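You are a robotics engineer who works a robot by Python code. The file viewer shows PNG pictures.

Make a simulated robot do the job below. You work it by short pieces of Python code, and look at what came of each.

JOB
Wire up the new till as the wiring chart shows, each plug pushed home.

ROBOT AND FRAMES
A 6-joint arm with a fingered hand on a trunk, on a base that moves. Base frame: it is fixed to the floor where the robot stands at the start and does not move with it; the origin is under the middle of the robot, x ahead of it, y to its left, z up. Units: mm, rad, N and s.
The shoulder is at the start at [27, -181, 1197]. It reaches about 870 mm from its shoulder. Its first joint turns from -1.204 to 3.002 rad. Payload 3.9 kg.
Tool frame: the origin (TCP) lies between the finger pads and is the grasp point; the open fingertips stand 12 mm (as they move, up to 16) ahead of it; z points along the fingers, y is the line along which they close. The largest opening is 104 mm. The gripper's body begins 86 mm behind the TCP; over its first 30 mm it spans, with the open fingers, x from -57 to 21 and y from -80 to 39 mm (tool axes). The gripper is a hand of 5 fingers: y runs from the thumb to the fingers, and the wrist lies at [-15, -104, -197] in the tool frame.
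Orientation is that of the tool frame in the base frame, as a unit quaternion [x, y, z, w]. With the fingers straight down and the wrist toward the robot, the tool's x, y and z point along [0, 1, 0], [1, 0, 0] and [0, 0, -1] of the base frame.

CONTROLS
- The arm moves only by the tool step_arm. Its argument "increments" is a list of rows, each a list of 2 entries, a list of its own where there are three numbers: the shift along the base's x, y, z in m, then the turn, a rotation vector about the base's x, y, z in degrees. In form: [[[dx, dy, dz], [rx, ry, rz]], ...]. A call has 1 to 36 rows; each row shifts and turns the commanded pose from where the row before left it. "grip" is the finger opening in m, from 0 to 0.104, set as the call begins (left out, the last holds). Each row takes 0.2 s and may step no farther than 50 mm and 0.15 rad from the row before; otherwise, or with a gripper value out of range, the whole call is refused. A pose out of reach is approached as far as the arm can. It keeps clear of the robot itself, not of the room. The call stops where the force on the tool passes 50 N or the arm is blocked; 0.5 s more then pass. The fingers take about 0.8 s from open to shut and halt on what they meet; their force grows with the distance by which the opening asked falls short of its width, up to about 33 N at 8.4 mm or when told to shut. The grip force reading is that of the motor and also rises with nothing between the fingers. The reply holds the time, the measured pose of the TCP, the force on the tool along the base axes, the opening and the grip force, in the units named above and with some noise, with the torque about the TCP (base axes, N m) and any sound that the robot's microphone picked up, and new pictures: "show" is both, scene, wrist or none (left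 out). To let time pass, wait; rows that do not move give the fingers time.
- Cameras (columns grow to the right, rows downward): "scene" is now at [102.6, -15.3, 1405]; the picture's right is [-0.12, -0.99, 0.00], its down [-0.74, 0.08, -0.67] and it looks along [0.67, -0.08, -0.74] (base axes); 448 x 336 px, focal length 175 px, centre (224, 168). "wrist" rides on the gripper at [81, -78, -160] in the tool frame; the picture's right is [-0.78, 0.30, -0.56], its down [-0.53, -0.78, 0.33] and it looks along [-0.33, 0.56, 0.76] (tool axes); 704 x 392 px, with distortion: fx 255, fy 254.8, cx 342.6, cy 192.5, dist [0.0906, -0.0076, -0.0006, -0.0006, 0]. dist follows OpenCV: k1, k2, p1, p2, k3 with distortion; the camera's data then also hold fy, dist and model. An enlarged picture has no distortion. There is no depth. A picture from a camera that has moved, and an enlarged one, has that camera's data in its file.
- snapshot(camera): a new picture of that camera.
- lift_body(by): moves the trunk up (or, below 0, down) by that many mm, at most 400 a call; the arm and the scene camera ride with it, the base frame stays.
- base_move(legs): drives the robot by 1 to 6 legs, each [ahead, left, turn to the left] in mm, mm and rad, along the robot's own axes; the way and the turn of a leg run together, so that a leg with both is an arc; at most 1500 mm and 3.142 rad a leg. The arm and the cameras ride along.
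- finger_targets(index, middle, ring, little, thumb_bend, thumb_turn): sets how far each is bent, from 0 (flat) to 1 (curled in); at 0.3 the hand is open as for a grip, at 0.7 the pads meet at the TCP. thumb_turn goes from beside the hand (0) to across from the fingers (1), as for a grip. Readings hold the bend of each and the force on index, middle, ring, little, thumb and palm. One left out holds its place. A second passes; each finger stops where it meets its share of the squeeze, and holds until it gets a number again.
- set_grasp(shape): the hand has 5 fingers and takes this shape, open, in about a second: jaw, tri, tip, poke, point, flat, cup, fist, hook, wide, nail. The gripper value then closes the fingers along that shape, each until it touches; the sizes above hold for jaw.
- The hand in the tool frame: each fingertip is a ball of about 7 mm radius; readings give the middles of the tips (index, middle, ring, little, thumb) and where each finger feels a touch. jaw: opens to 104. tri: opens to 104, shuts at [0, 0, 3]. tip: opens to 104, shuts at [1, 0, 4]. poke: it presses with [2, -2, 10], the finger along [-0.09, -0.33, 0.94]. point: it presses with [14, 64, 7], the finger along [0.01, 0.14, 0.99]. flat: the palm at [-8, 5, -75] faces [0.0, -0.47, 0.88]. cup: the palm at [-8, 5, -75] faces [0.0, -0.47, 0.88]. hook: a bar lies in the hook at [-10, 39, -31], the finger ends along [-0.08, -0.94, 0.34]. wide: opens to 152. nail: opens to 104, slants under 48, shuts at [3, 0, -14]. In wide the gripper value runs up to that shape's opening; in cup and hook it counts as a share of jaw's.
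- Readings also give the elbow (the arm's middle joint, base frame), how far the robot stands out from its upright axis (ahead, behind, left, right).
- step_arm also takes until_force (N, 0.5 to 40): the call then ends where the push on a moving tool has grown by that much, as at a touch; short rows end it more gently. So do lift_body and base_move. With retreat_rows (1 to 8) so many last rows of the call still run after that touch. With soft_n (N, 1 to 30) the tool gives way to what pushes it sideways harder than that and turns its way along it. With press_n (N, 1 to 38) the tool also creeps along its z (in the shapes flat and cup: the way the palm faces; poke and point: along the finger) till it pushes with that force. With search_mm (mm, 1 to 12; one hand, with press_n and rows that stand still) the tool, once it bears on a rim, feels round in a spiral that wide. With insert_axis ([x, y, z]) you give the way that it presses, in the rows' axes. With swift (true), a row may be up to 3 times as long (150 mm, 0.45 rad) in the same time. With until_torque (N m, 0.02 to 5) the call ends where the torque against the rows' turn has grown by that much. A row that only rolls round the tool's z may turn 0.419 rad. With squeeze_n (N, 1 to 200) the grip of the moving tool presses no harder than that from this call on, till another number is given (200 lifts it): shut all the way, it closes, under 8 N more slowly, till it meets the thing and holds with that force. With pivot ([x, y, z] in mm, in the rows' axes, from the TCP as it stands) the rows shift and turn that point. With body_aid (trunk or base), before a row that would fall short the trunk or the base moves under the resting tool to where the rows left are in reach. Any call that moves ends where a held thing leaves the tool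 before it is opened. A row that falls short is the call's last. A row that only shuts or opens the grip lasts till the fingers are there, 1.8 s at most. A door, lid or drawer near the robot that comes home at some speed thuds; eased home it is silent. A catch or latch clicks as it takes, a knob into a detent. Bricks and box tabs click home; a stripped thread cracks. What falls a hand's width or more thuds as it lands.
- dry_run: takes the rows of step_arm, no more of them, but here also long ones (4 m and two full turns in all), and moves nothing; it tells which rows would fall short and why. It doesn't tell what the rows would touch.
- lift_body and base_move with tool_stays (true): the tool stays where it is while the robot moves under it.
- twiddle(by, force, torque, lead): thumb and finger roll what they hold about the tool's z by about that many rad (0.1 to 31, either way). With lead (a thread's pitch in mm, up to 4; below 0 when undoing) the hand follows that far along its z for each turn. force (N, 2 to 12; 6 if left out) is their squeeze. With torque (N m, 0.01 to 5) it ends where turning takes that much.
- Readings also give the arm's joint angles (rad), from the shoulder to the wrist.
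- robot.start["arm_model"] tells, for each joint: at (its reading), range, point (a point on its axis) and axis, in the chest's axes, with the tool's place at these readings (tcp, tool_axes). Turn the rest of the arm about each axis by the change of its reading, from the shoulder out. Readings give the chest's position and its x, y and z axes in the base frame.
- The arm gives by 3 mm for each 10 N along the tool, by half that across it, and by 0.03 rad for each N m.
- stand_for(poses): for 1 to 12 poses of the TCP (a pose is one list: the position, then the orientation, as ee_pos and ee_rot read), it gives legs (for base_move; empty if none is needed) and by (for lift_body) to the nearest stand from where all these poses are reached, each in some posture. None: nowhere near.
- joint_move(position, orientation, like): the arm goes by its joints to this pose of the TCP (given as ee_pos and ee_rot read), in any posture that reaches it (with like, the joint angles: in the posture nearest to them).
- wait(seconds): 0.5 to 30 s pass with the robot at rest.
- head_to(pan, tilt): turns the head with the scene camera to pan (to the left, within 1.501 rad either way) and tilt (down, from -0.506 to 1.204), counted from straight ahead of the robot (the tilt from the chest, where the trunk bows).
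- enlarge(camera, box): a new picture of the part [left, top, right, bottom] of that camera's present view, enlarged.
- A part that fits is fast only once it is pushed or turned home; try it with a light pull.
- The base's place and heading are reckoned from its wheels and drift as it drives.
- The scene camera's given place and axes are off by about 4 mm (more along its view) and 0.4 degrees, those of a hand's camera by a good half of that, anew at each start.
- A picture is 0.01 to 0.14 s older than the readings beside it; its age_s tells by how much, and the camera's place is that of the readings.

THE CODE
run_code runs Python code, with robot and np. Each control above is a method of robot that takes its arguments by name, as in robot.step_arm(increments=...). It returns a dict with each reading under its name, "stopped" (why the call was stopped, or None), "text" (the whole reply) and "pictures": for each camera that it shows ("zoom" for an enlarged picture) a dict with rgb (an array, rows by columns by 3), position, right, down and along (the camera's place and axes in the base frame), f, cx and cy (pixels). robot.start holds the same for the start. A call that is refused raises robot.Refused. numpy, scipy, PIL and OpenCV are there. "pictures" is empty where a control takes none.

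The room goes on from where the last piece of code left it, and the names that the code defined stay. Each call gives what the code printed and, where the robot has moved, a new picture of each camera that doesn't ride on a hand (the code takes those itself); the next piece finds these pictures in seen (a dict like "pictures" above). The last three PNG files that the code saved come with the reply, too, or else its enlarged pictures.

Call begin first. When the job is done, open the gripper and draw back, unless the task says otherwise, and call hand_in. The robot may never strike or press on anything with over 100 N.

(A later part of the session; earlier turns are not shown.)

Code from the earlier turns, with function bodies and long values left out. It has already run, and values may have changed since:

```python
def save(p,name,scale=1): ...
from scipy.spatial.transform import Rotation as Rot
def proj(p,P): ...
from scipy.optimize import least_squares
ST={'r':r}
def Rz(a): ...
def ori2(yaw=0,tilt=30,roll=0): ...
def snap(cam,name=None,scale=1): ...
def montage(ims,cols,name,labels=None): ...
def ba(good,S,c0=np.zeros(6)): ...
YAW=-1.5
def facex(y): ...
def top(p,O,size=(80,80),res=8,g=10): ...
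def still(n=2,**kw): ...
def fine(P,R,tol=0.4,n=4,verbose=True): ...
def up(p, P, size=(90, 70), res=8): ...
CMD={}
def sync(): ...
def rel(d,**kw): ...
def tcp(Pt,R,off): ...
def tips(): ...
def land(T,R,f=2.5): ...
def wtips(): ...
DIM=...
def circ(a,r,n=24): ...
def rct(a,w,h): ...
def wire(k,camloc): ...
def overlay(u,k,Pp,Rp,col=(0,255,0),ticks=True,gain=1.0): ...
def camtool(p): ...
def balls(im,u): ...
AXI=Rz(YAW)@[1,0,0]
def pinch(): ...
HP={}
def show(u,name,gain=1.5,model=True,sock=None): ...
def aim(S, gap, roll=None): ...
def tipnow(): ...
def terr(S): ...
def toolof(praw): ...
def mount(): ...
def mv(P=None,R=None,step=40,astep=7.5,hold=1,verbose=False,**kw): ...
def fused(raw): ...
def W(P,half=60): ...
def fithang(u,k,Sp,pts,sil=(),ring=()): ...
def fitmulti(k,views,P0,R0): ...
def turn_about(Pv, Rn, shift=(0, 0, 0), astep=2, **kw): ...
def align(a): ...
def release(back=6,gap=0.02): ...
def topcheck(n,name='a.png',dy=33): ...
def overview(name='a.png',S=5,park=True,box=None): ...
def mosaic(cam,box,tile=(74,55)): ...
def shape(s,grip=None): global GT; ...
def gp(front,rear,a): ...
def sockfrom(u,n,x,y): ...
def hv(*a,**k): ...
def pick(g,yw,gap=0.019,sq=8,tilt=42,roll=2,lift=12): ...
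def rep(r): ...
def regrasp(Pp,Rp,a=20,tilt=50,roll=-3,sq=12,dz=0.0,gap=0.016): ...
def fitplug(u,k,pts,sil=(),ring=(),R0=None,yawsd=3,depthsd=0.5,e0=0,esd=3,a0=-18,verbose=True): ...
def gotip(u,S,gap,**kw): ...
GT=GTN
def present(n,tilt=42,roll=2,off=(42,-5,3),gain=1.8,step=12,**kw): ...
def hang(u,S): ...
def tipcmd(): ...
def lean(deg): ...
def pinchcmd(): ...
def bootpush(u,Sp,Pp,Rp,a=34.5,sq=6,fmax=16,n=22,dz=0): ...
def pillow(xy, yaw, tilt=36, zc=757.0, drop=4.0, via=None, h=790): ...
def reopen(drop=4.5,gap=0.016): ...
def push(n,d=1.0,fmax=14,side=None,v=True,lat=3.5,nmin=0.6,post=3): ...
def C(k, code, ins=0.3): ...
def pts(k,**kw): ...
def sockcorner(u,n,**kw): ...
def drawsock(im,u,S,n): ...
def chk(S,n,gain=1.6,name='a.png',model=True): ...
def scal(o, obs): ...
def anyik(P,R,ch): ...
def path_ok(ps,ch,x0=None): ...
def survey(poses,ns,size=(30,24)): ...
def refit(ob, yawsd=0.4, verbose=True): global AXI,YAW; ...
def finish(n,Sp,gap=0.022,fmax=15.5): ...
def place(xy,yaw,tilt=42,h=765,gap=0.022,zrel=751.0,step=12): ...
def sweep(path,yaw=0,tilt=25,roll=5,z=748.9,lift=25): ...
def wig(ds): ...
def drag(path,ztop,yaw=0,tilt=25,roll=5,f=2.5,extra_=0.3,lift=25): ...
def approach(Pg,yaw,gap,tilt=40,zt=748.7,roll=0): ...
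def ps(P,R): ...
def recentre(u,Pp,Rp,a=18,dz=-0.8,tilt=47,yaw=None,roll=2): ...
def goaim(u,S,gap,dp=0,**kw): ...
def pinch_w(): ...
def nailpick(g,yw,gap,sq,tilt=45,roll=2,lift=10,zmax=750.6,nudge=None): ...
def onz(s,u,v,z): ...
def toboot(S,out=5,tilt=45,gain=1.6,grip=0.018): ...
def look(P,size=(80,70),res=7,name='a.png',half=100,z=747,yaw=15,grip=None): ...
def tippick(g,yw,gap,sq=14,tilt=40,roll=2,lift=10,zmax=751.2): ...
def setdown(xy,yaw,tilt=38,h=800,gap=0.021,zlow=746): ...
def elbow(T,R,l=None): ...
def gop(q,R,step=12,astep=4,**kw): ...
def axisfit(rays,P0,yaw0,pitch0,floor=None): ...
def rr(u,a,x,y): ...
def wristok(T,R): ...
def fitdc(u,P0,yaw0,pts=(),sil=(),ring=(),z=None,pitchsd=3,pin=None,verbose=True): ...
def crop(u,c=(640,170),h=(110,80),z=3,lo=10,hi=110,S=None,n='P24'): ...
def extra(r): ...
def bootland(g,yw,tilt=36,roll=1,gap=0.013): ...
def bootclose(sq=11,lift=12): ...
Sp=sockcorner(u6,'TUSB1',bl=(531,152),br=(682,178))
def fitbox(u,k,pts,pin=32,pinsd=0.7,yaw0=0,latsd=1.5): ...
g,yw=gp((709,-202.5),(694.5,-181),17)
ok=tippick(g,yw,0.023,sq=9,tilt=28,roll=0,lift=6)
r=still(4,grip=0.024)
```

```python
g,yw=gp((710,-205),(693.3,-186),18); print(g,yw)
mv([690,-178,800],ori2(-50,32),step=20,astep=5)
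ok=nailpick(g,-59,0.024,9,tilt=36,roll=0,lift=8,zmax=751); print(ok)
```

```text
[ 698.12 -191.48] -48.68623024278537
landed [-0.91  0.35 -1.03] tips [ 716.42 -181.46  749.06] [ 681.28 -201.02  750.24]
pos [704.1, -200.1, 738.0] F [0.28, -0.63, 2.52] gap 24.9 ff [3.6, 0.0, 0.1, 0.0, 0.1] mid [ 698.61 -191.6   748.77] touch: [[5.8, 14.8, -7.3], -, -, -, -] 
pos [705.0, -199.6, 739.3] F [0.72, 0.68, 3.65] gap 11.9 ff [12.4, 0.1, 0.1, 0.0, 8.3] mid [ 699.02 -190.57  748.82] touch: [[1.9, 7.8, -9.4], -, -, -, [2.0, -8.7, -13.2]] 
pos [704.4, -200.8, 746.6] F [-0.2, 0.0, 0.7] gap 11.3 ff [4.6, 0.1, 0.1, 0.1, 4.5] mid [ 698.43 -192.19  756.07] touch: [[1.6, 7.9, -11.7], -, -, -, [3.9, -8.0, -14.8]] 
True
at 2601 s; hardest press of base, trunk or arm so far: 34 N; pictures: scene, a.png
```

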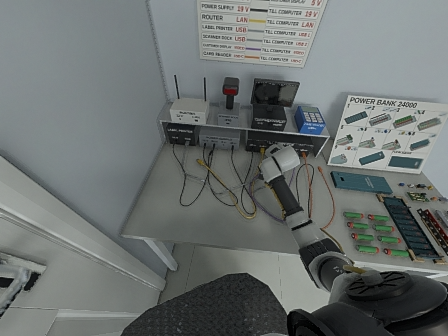

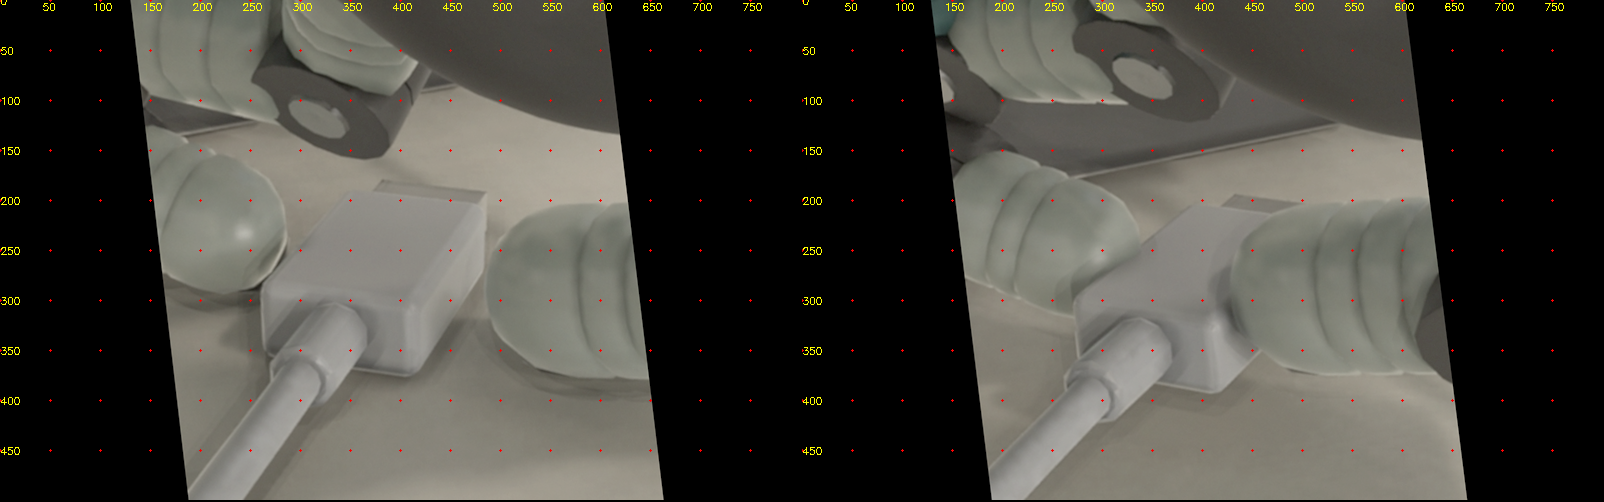

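```python
gop([690,-185,772],ori2(-55,30,0),step=6,astep=3)
r=gop([658,-174,768],ori2(-50,24,0),step=5,astep=3); r=still(2); rep(r); u=hv(size=(90,70),res=9)
save(dict(rgb=show(u,None,model=False,gain=1.6)),'a.png')
```

```text
pos [664.0, -180.6, 755.0] F [0.16, -0.29, -0.12] gap 11.2 ff [3.7, 0.1, 0.0, 0.0, 3.5] mid [ 657.88 -175.2   766.72] touch: [[1.7, 6.8, -11.9], -, -, -, [3.3, -9.2, -13.5]]
at 2605 s; hardest press of base, trunk or arm so far: 34 N; pictures: scene, a.png
```

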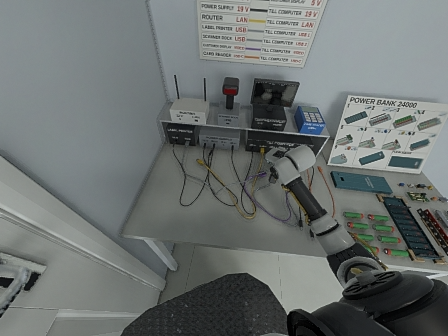

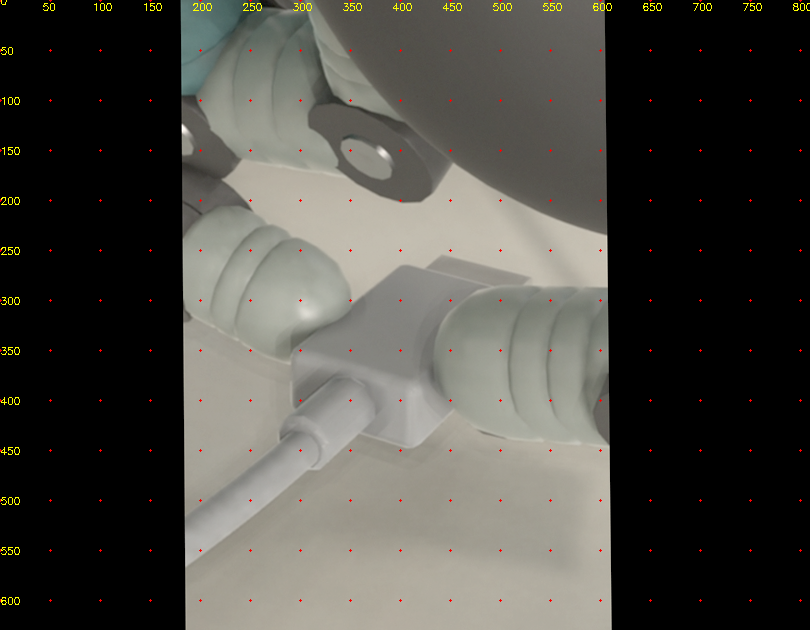

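```python
p=snap('wrist'); save(p,'w.png')
save(dict(rgb=top(p,[620,-140,748],(180,150),4,g=20)),'a.png')
```

```text
at 2605 s; hardest press of base, trunk or arm so far: 34 N; pictures: w.png, a.png
```

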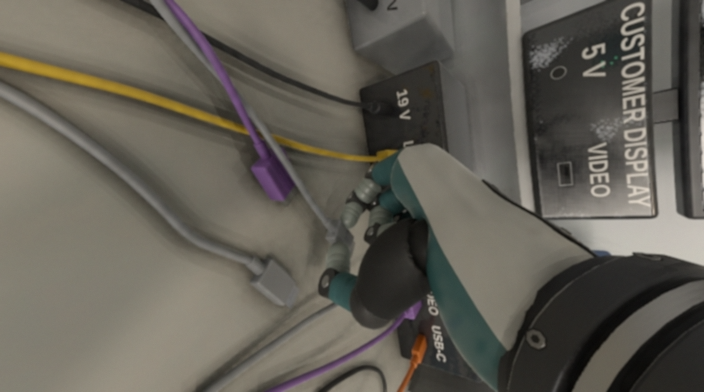

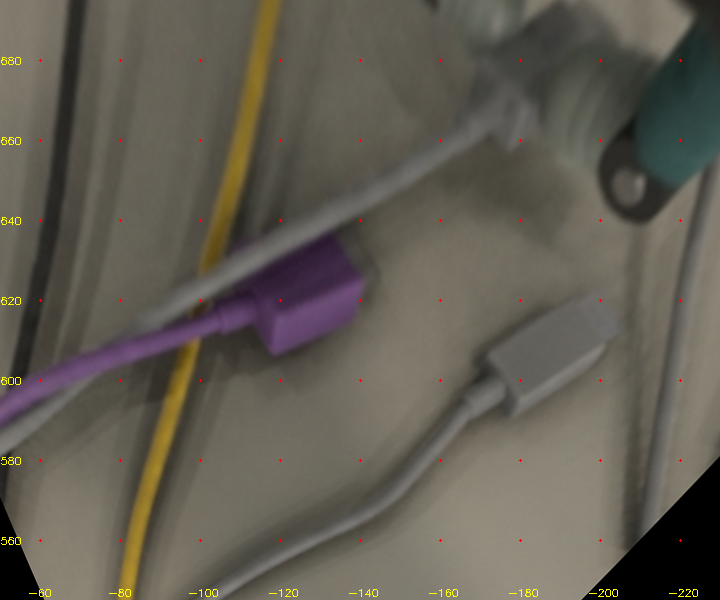

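```python
r=gop([688,-172,762],ori2(-42,34,0),step=5,astep=3); r=mv(tcp([688,-172,749.5],CMD['R'],GT),step=2,until_force=2); r=still(5,grip=0.022); rel([0,0,30],step=10)
mv([660,-130,830],ori2(-10,20)); shape('tip',0.022); sync()
p=look([640,-170],size=(140,150),res=5,name='a.png',half=130)
```

```text
at 2619 s; hardest press of base, trunk or arm so far: 34 N; pictures: scene, a.png
```

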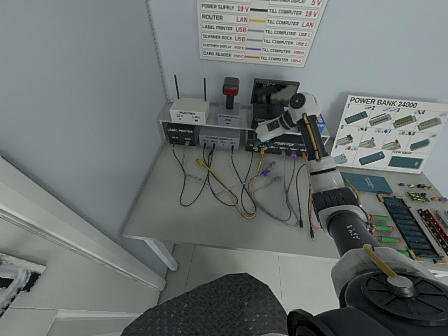

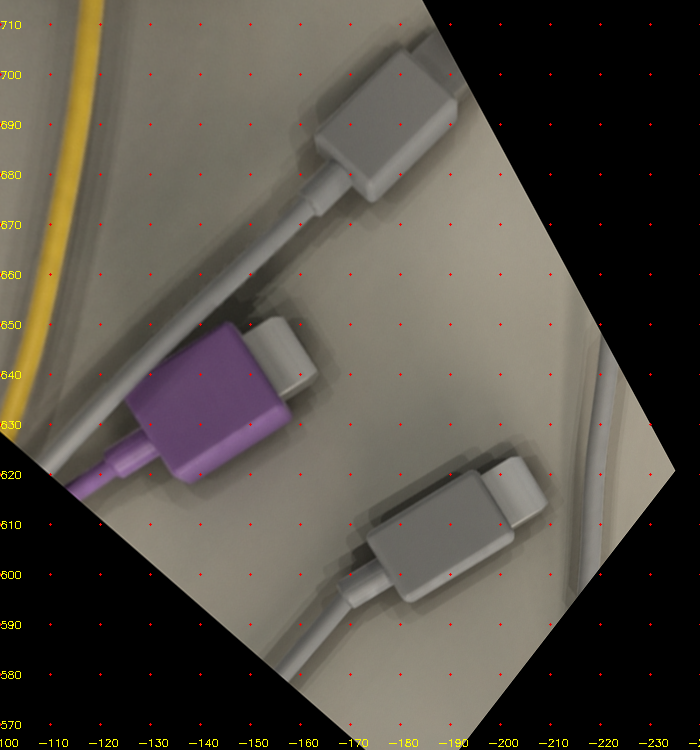

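```python
shape('nail',0.023); sync()
p=look([690,-177],size=(70,60),res=8,name='b.png',half=70)
g,yw=gp((698.3,-186),(680.7,-168),18); print(g,yw)
mv([680,-170,800],ori2(-45,32),step=20,astep=5)
ok=nailpick(g,yw,0.023,9,tilt=36,roll=0,lift=8,zmax=751); print(ok)
if ok:
    gop([670,-172,766],ori2(-55,28,-2),step=5,astep=3)
    r=gop([645,-160,765],ori2(-62,24,-4),step=4,astep=3); r=still(2); rep(r)
    p=snap('wrist'); save(p,'w.png')
```

```text
[ 685.72 -173.13] -45.64374571417553
landed [ 0.71 -0.84  1.97] tips [ 701.92 -160.82  750.83] [ 673.95 -186.86  752.88]
pos [694.8, -181.2, 741.3] F [0.01, 0.09, 1.81] gap 22.7 ff [0.1, 0.0, 0.1, 0.1, 0.0] mid [ 687.09 -174.15  752.26]  
too high
False
at 2633 s; hardest press of base, trunk or arm so far: 34 N; pictures: scene, b.png, a.png
```

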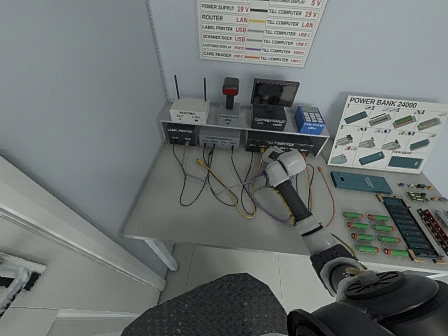

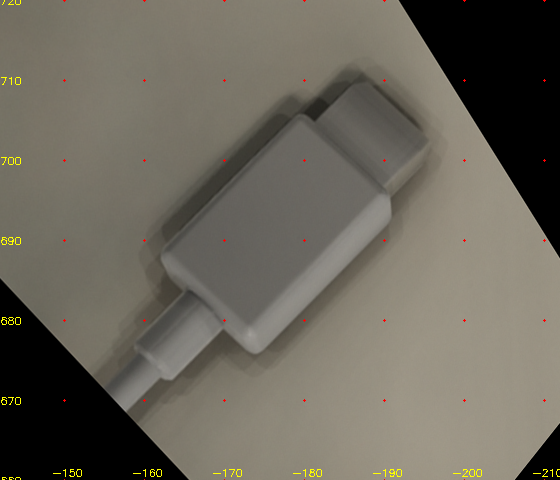

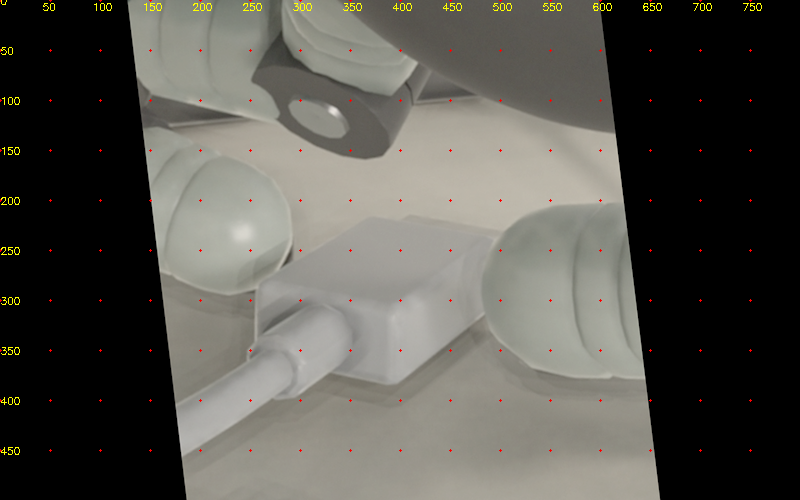

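```python
print(ST['r']['elbow'],ST['r']['joint angles'],ST['r']['wrist_torque'])
u=hv(); sync(); r=rel([0,0,8],step=3); r=still(4); rep(r); print(r['wrist_torque'])
save(dict(rgb=show(u,None,model=False,gain=1.5)),'a.png'); p=snap('wrist'); save(p,'w.png')
```

```text
[250.1, -254.3, 850.3] [0.232, 0.524, 0.0, 1.695, 0.183, -0.984, -0.424] [0.1, -0.04, -0.01]
pos [694.9, -181.1, 748.0] F [0.12, -0.12, 0.12] gap 23.8 ff [0.0, 0.0, 0.0, 0.0, 0.0] mid [ 687.8  -174.04  758.97]  
[-0.02, -0.04, -0.01]
at 2636 s; hardest press of base, trunk or arm so far: 34 N; pictures: scene, a.png, w.png
```

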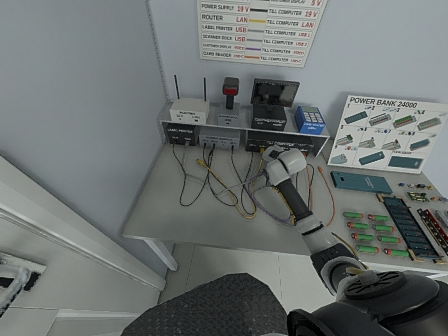

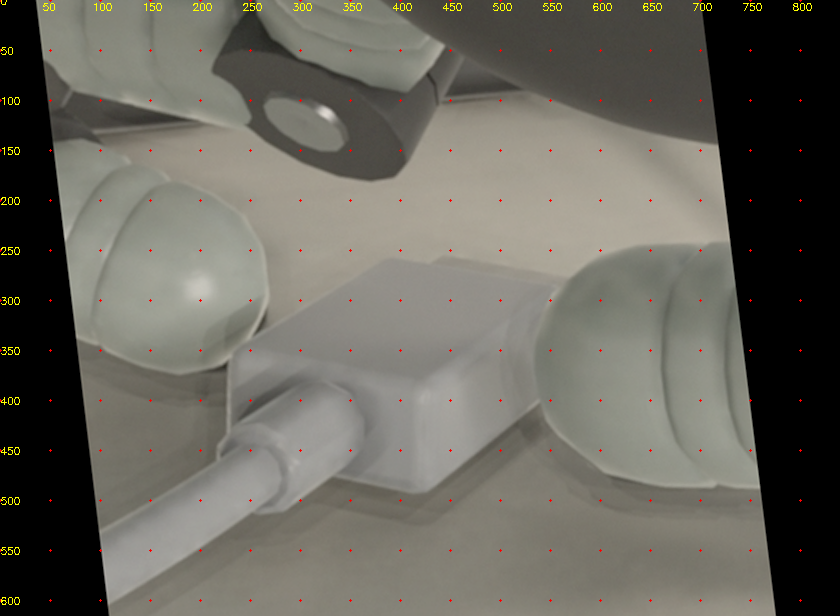

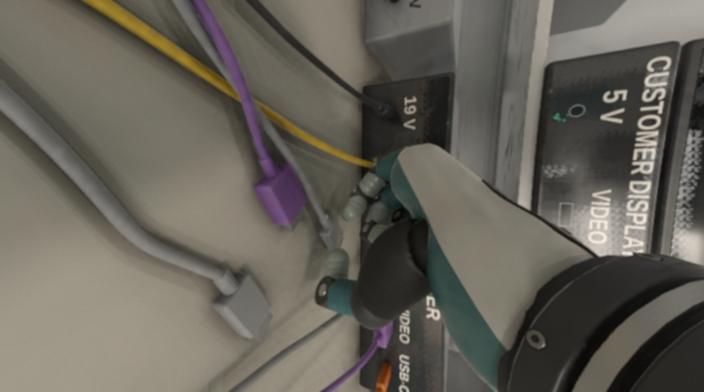

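```python
def fitfree(u,k,pts,P0,yaw0,floor=741.5,fsd=0.8):
    d=DIM[k]; R0=Rz(yaw0); sc=u['f']/np.linalg.norm(P0-u['position'])
    def get(v): return P0+v[:3],R0@Rot.from_rotvec(np.radians(v[3:])).as_matrix()
    def f(v):
        Pp,Rp=get(v); e=[]
        for a,w,h,x,y in pts: e+=list((proj(u,Pp+Rp@[a,w,h])[0]-[x,y])/sc/0.3)
        low=min((Pp+Rp@[-0.8,0,-d['h']/2])[2],(Pp+Rp@[d['tl'],0,-d['th']/2])[2],(Pp+Rp@[-d['L']+0.8,0,-d['h']/2])[2])
        e+=[(low-floor)/fsd,v[3]/6]
        return np.array(e)
    s=least_squares(f,np.zeros(6)); Pp,Rp=get(s.x)
    print('front',Pp,'ypr',Rot.from_matrix(Rp).as_euler('ZYX',degrees=True)*[1,-1,1],'a17',Pp-Rp[:,0]*17,'res',np.round(s.fun,1)); return Pp,Rp
Pp,Rp=fitfree(u,'usb',pts('usb',rtl=(233,350),rtr=(420,378),rbr=(422,490),ftl=(390,259),boot=(255,468),Ttl=(443,257)),np.array([698,-186,746.]),-46)
save(dict(rgb=overlay(u,'usb',Pp,Rp,gain=1.5)),'a.png')
```

```text
front [ 699.27 -184.16  744.89] ypr [-42.43  -5.86  -2.45] a17 [ 686.79 -172.75  746.63] res [-1.1 -0.3  0.9 -0.3  0.3  0.6 -1.6 -0.5  0.   0.   1.5  0.1 -1.1 -0.4]
at 2636 s; hardest press of base, trunk or arm so far: 34 N; pictures: a.png
```

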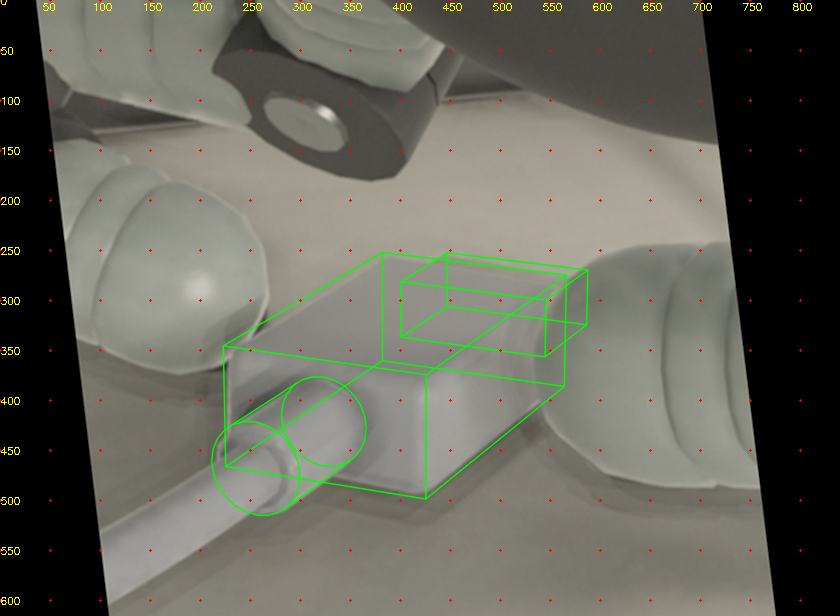

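```python
rel([-5,0,30],step=10); mv([670,-165,815],ori2(-35,30),step=20,astep=5); shape('tip',0.022); sync()
g=np.array([685.3,-172.2]); ok=tippick(g,-44,0.022,sq=16,tilt=38,roll=0,lift=8,zmax=751.2); print(ok)
```

```text
landed [-0.   -1.16 -0.61] tips [ 698.44 -160.62  748.84] [ 672.58 -187.91  749.4 ]
pos [684.7, -171.7, 752.0] F [0.05, 0.12, 1.95] gap 21.5 ff [0.9, 0.1, 0.0, 0.0, 2.3] mid [ 685.9  -173.83  749.65] touch: [[2.8, 20.4, 12.8], -, -, -, [2.9, -22.3, 12.7]] 
pos [684.3, -172.2, 756.9] F [0.84, 0.73, 4.35] gap 7.6 ff [8.6, 0.1, 0.0, 0.1, 8.6] mid [ 686.01 -175.31  755.55] touch: [[0.9, 7.5, 3.8], -, -, -, [-3.9, -7.7, 2.8]] 
pos [684.3, -173.2, 764.2] F [0.7, -0.6, 0.5] gap 9.4 ff [8.0, 0.0, 0.0, 0.1, 7.9] mid [ 686.12 -176.15  763.16] touch: [[1.1, 7.7, 4.5], -, -, -, [-4.6, -7.2, 1.7]] 
True
at 2651 s; hardest press of base, trunk or arm so far: 34 N; pictures: scene, a.png
```

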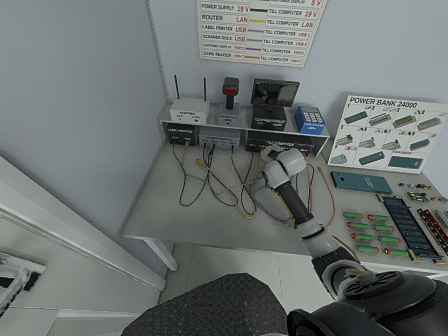

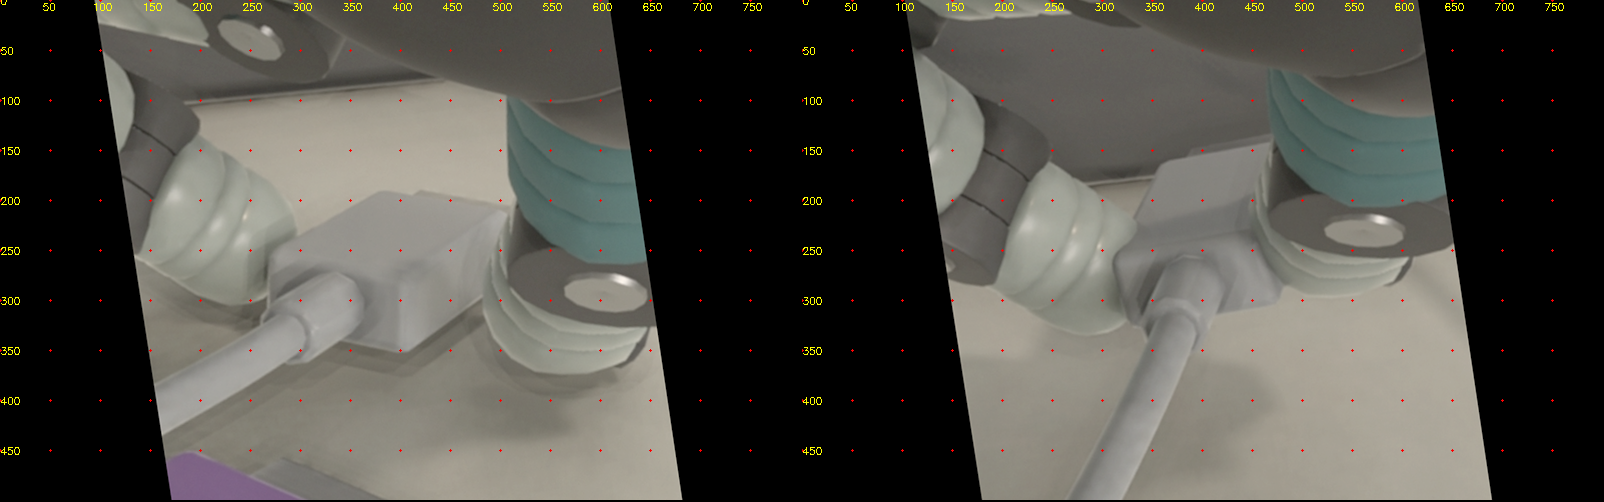

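```python
r=mv(tcp([685.3,-173,750],CMD['R'],GT),step=2,until_force=1.5); r=still(5,grip=0.021); rep(r); 
r=mv(tcp([685.3,-173,751.5],CMD['R'],GT),step=1.5,until_force=1.5); r=still(2); rep(r); u=hv('a.png',gain=1.5)
```

```text
pos [684.0, -170.5, 751.9] F [-0.05, -0.11, 0.26] gap 24.7 ff [0.0, 0.0, 0.0, 0.0, 0.0] mid [ 685.84 -173.52  751.34]  
pos [685.4, -171.6, 753.3] F [-0.24, -0.27, -0.04] gap 19.5 ff [0.0, 0.0, 0.0, 0.1, 0.0] mid [ 686.79 -173.69  751.22]
at 2658 s; hardest press of base, trunk or arm so far: 34 N; pictures: scene, a.png
```

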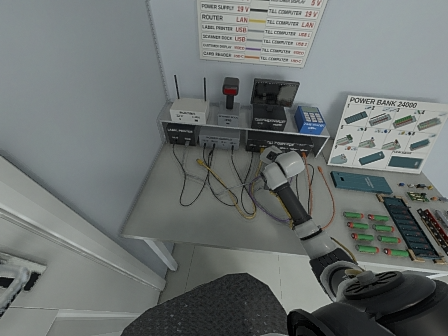

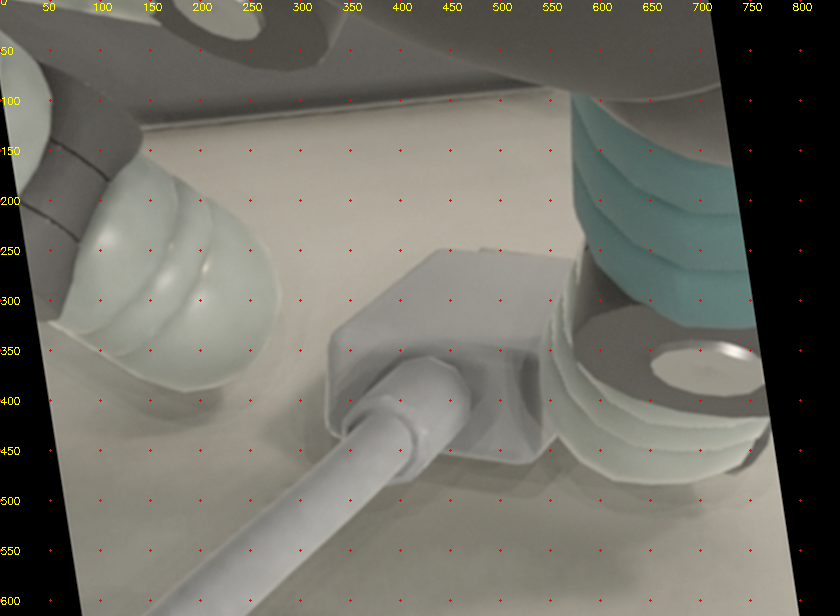

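```python
Pp,Rp=fitfree(u,'usb',pts('usb',rtl=(331,336),rbl=(328,434),rbr=(533,463),ftl=(437,250),boot=(385,438),Ttl=(482,249)),np.array([700,-187,746.]),-40)
tg=Pp-Rp[:,0]*18; G=u['tool'][0]+u['tool'][1]@u['mid']; d=tg-G; d[2]=0; yw=np.degrees(np.arctan2(Rp[1,0],Rp[0,0])); print(d,yw)
R=ori2(yw,37,0); Gc=pinchcmd()+d; gop(Gc,R,step=1.5,astep=2)
r=mv(tcp(Gc+[0,0,-5],R,GT),R,step=1,until_force=1.5); rel([0,0,0.6],step=1); r=still(2); rep(r); u0=hv()
r=still(7,grip=0.0,squeeze_n=8); rep(r); u1=hv()
montage([show(x,None,model=False,gain=1.5) for x in (u0,u1)],2,'a.png')
```

```text
front [ 699.65 -188.77  745.18] ypr [-35.89  -8.41  -1.51] a17 [ 686.02 -178.91  747.67] res [-0.2 -2.   0.3  2.  -0.3  0.2 -0.7 -0.8  0.2  0.1  0.6  0.3 -0.7 -0.3]
[-0.69 -4.34  0.  ] -35.88812191015055
pos [684.5, -175.9, 752.5] F [-0.1, 0.02, 0.03] gap 20.1 ff [0.0, 0.1, 0.0, 0.0, 0.0] mid [ 685.8  -177.49  749.11]  
pos [684.5, -175.9, 752.5] F [0.04, 0.08, 0.14] gap 10.7 ff [7.9, 0.0, 0.0, 0.0, 7.9] mid [ 685.12 -177.74  749.49] touch: [[1.0, 7.8, 3.9], -, -, -, [0.3, -7.6, 3.1]]
at 2665 s; hardest press of base, trunk or arm so far: 34 N; pictures: scene, a.png
```

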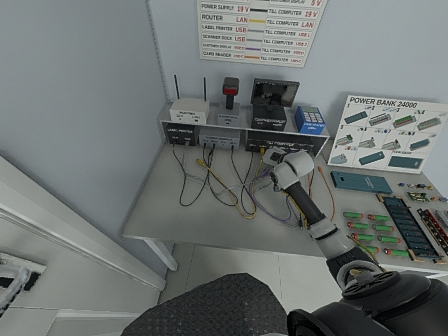

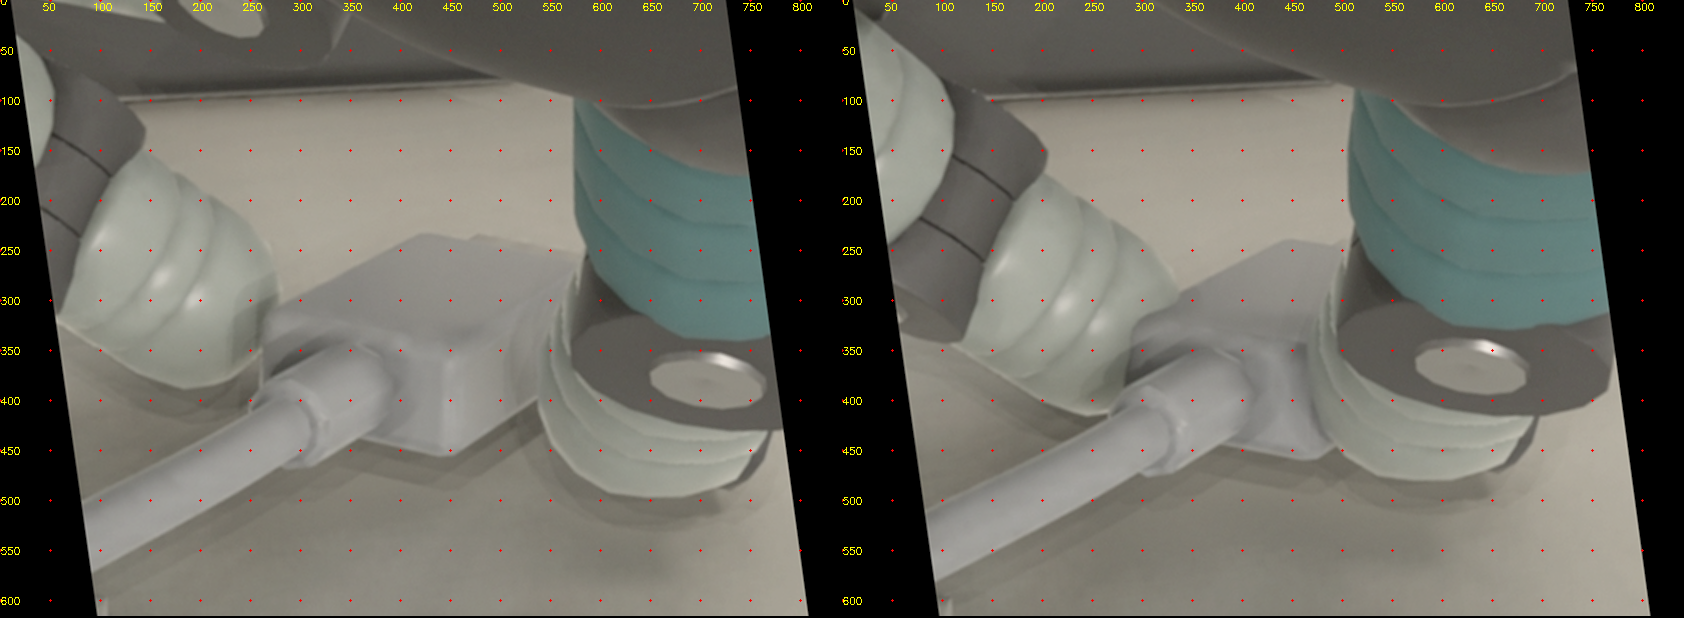

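```python
r=still(4,grip=0.0,squeeze_n=17); rep(r); r=rel([0,0,14],step=3); rep(r)
gop([700,-180,772],ori2(-18,42,0),step=6,astep=2.5)
r=gop([719,-186,773],ori2(YAW,45,0),step=6,astep=2.5); r=still(2); rep(r); u5=hv()
save(dict(rgb=drawsock(show(u5,None,gain=1.7,model=False),u5,Sp,'TUSB1')),'a.png')
```

```text
pos [684.1, -176.8, 754.4] F [0.1, 0.02, 0.7] gap 9.5 ff [17.4, 0.1, 0.1, 0.1, 15.4] mid [ 683.89 -177.91  750.37] touch: [[2.6, 7.9, 5.1], -, -, -, [-0.1, -8.4, 2.9]] 
pos [682.3, -175.7, 765.7] F [-0.6, 0.6, -0.1] gap 9.1 ff [16.4, 0.0, 0.1, 0.0, 16.5] mid [ 681.68 -176.58  761.37] touch: [[3.5, 8.0, 3.6], -, -, -, [2.8, -7.8, 3.2]] 
pos [716.2, -186.5, 775.4] F [-0.1, 0.22, -0.09] gap 9.3 ff [16.8, 0.0, 0.1, 0.0, 16.8] mid [ 717.28 -186.82  771.33] touch: [[0.8, 7.5, 3.7], -, -, -, [2.4, -8.0, 3.0]]
at 2673 s; hardest press of base, trunk or arm so far: 34 N; pictures: scene, a.png
```

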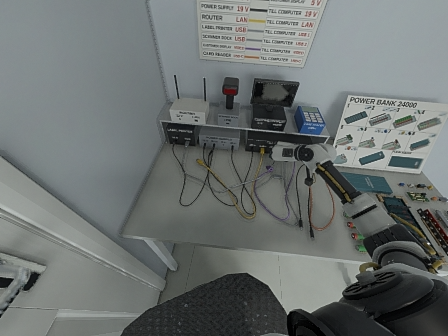

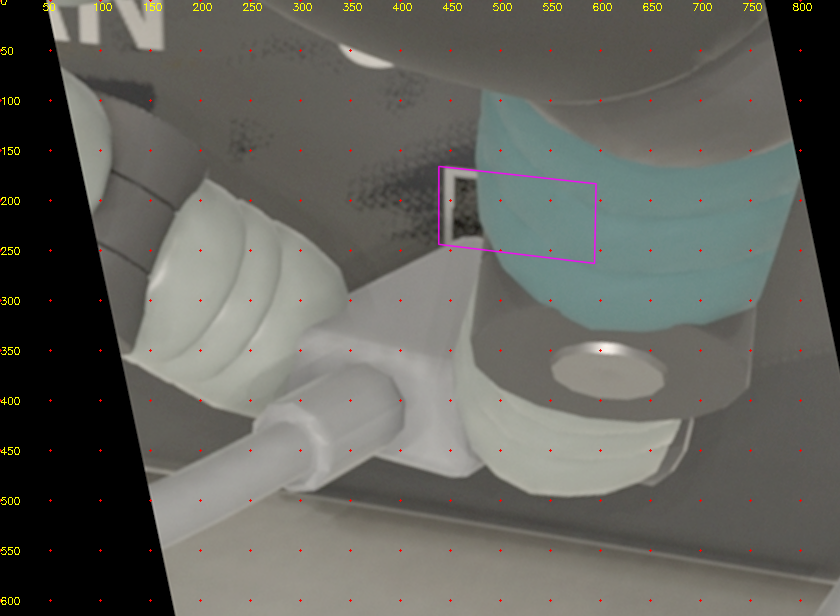

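```python
S2=sockcorner(u5,'TUSB1',tl=(444,167))
Pp,Rp=fitplug(u5,'usb',pts('usb',ftl=(461,238),rbr=(464,476),boot=(293,447),base=(358,405),rtl=(288,335)),a0=-18,e0=1,esd=2,yawsd=5)
montage([show(u5,None,gain=1.7),crop(u5,c=(380,350),h=(140,140),z=3,lo=50,hi=170)],2,'a.png')
```

```text
socket [[0.   0.08 0.02]]
plug front [ 740.54 -188.62  769.06] ypr [-7.61  1.27 -0.04] pinch in plug [-23.01   0.13   3.47] res [-0.3  0.3 -0.4  0.  -0.6  0.6  2.6 -0.2 -1.6 -0.9]
at 2673 s; hardest press of base, trunk or arm so far: 34 N; pictures: a.png
```

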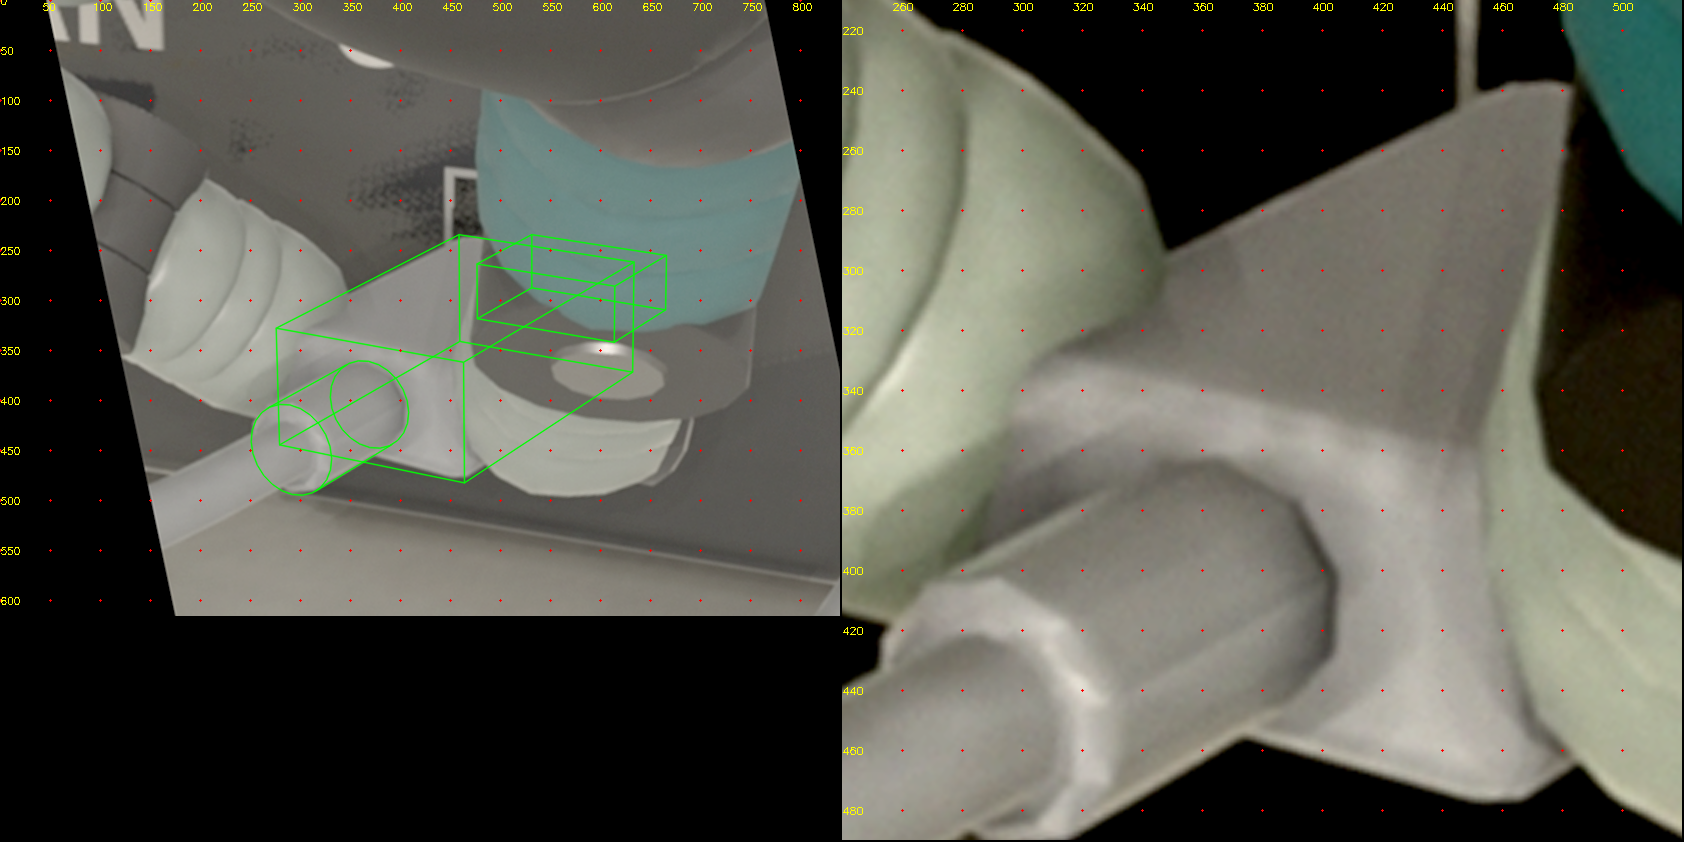

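```python
Pp,Rp=fitbox(u5,'usb',pts('usb',ftl=(461,238),rbr=(464,476),boot=(293,447),base=(360,405)),pin=21,pinsd=2,latsd=0.7)
r=goaim(u5,S2,4.0); r=still(2); rep(r); u7=hv(); P,R=u7['tool']; print('tip',P+R@HP['P']+R@HP['R'][:,0]*9-S2)
push(12,d=0.8,fmax=1.2,lat=2.0); u8=hv(); rep(ST['r']); P,R=u8['tool']; print('tip',P+R@HP['P']+R@HP['R'][:,0]*9-S2)
montage([drawsock(show(x,None,gain=1.7),x,S2,'TUSB1') for x in (u7,u8)],2,'a.png')
```

```text
plug front [ 738.75 -189.27  769.65] ypr [-7.43  0.93  0.12] pinch in plug [-21.35   1.07   2.72] res [-0.5  0.1 -0.5  0.1 -1.   0.3  2.  -0.5 -0.2  0.1  0.  -0.1 -0.5]
pos [724.1, -176.0, 778.5] F [-0.02, -0.09, -0.45] gap 8.7 ff [16.4, 0.1, 0.0, 0.1, 16.1] mid [ 726.8  -177.02  775.74] touch: [[0.3, 8.0, 4.3], -, -, -, [-1.1, -7.5, 2.2]] 
tip [-4.71  0.8   1.38]
1: x724 F(-0.3 0.1 -0.1) N16/16 | 2: x727 F(-0.0 0.2 0.0) N16/16 | 3: x727 F(0.1 -0.2 -0.1) N16/16 | 4: x727 F(0.0 0.3 -0.3) N16/16 | 5: x728 F(-0.6 -0.1 -0.3) N16/16 | 6: x728 F(-0.8 0.0 -0.0) N17/17 | 7: x730 F(-4.9 -0.2 0.4) N17/18
pos [729.5, -176.3, 775.5] F [-4.93, 0.22, 0.28] gap 9.3 ff [17.5, 0.0, 0.0, 0.1, 17.6] mid [ 731.47 -177.24  772.32] touch: [[1.1, 6.8, 3.7], -, -, -, [0.8, -8.7, 1.9]] 
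tip [ 0.82  0.62 -0.4 ]
at 2683 s; hardest press of base, trunk or arm so far: 34 N; pictures: scene, a.png
```

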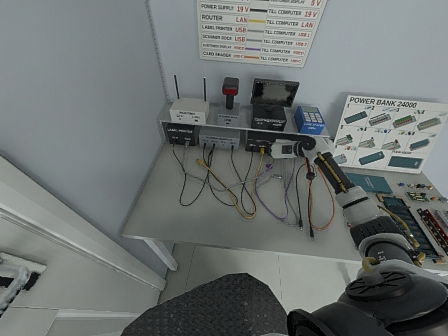

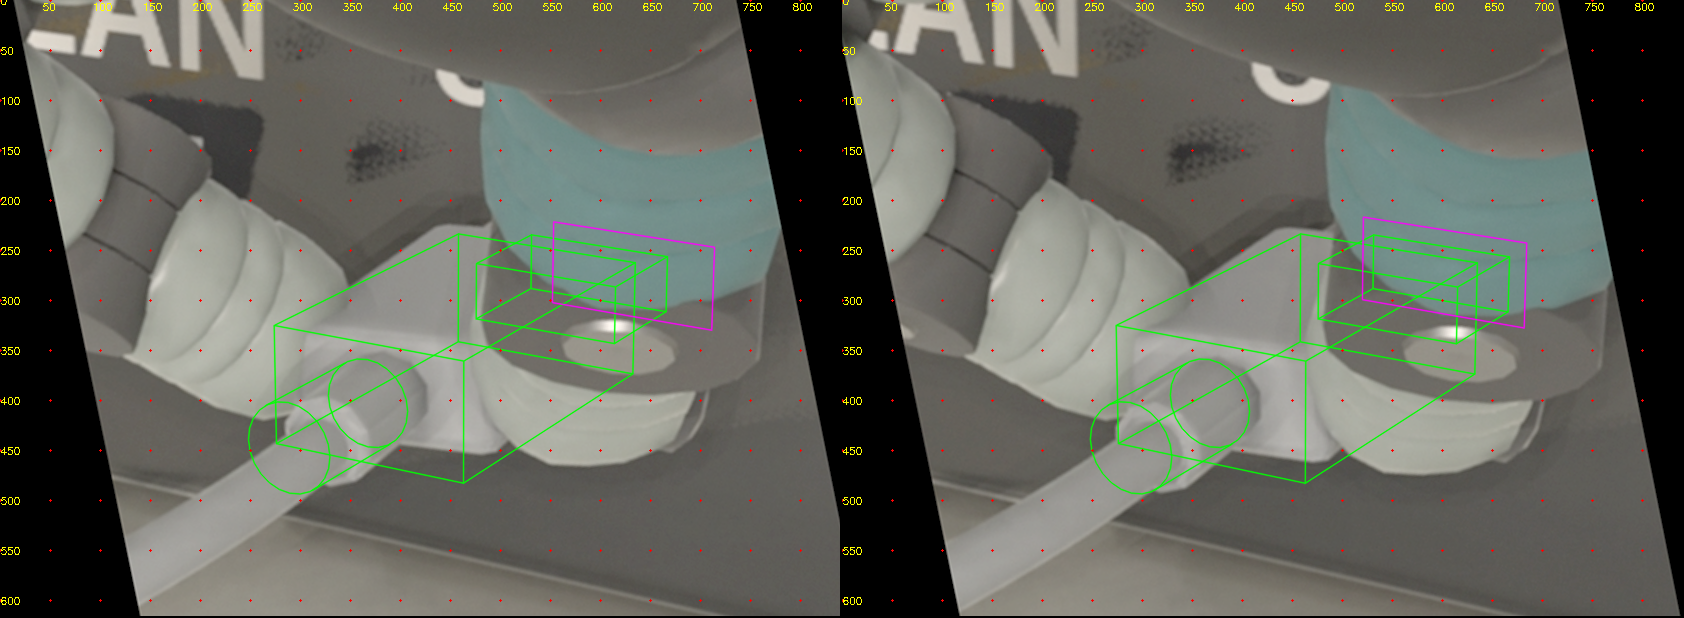

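```python
r=rel(-AXI*5,step=1.5); r=still(4,grip=0.0,squeeze_n=13); rep(r); u9=hv()
montage([drawsock(show(u9,None,gain=1.7),u9,S2,'TUSB1'),crop(u9,c=(390,350),h=(140,140),z=3,lo=30,hi=170)],2,'a.png')
```

```text
pos [725.8, -176.4, 776.5] F [0.04, -0.31, -0.17] gap 9.5 ff [13.5, 0.1, 0.1, 0.1, 13.4] mid [ 728.55 -177.93  773.53] touch: [[1.2, 6.3, 3.9], -, -, -, [0.5, -8.9, 2.5]]
at 2685 s; hardest press of base, trunk or arm so far: 34 N; pictures: scene, a.png
```

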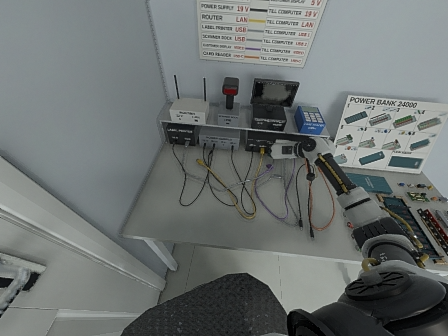

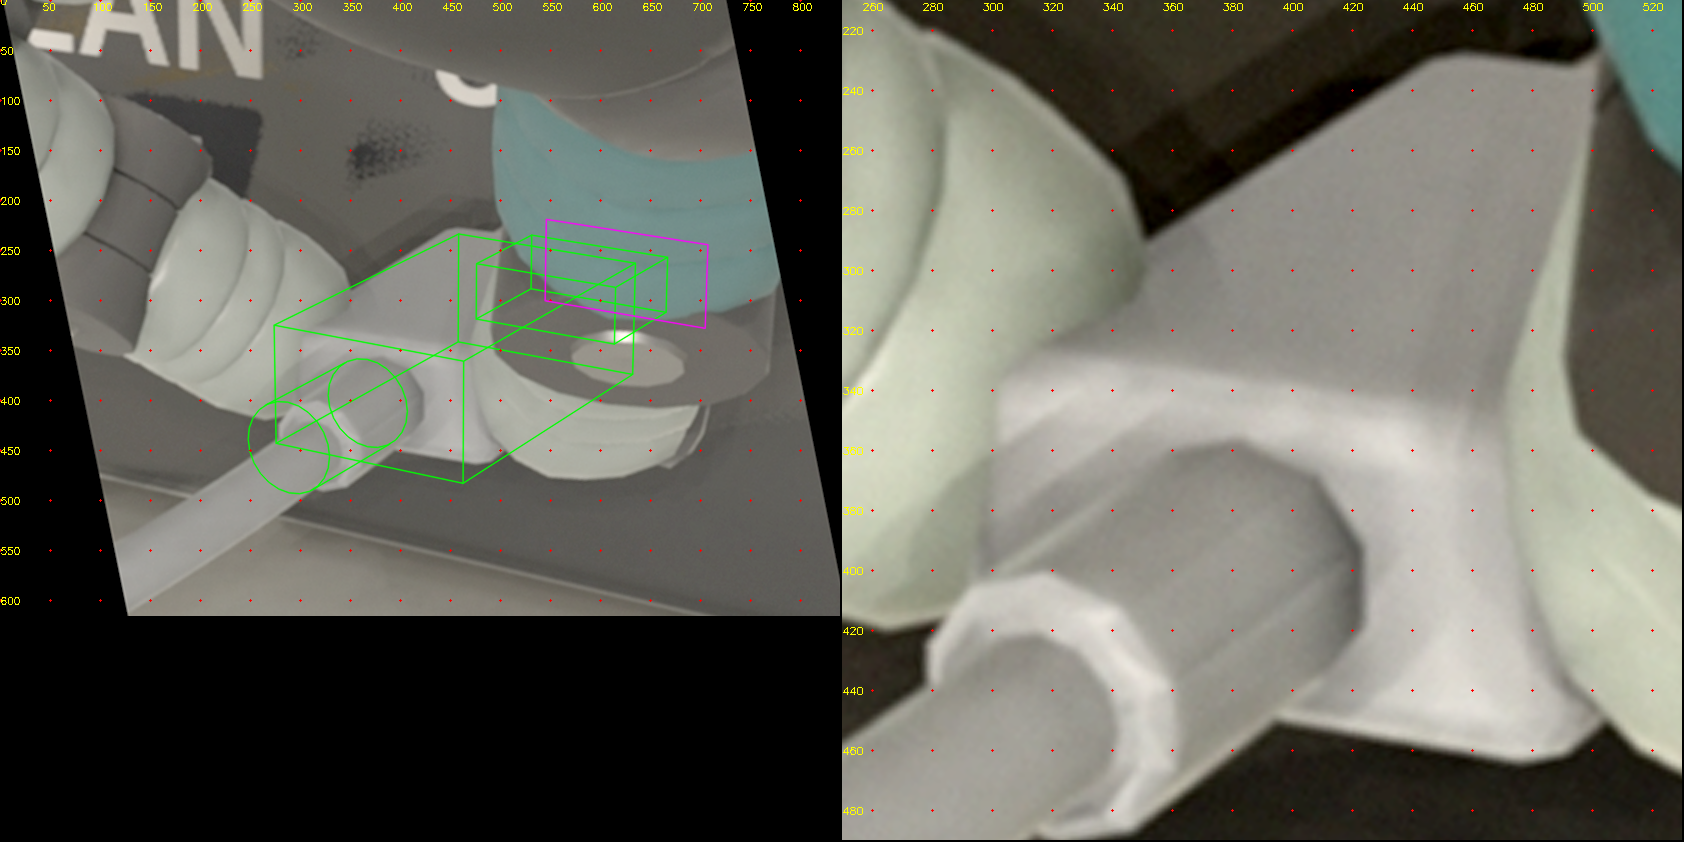

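```python
Pp,Rp=fitbox(u9,'usb',pts('usb',ftl=(452,228),rbr=(487,463),boot=(320,445),base=(381,402)),pin=21.5,pinsd=0.7,latsd=0.7)
r=goaim(u9,S2,3.0); r=still(2); rep(r); u7=hv(); P,R=u7['tool']; print('tip',P+R@HP['P']+R@HP['R'][:,0]*9-S2)
montage([drawsock(show(x,None,gain=1.7),x,S2,'TUSB1') for x in (u9,u7)],2,'a.png')
```

```text
plug front [ 748.63 -177.49  771.78] ypr [ 2.4   1.41 -2.18] pinch in plug [-21.17   0.31   2.83] res [-0.2  0.2 -0.1  0.5 -0.7  0.5  1.4 -1.1  0.5 -1.  -0.2 -0.1  0.2]
pos [725.9, -176.6, 774.3] F [0.2, -0.27, -0.21] gap 9.5 ff [12.5, 0.0, 0.0, 0.0, 12.5] mid [ 728.02 -178.41  771.33] touch: [[1.4, 7.5, 3.9], -, -, -, [0.3, -8.1, 3.2]] 
tip [-3.1  -0.24 -0.22]
at 2687 s; hardest press of base, trunk or arm so far: 34 N; pictures: scene, a.png
```

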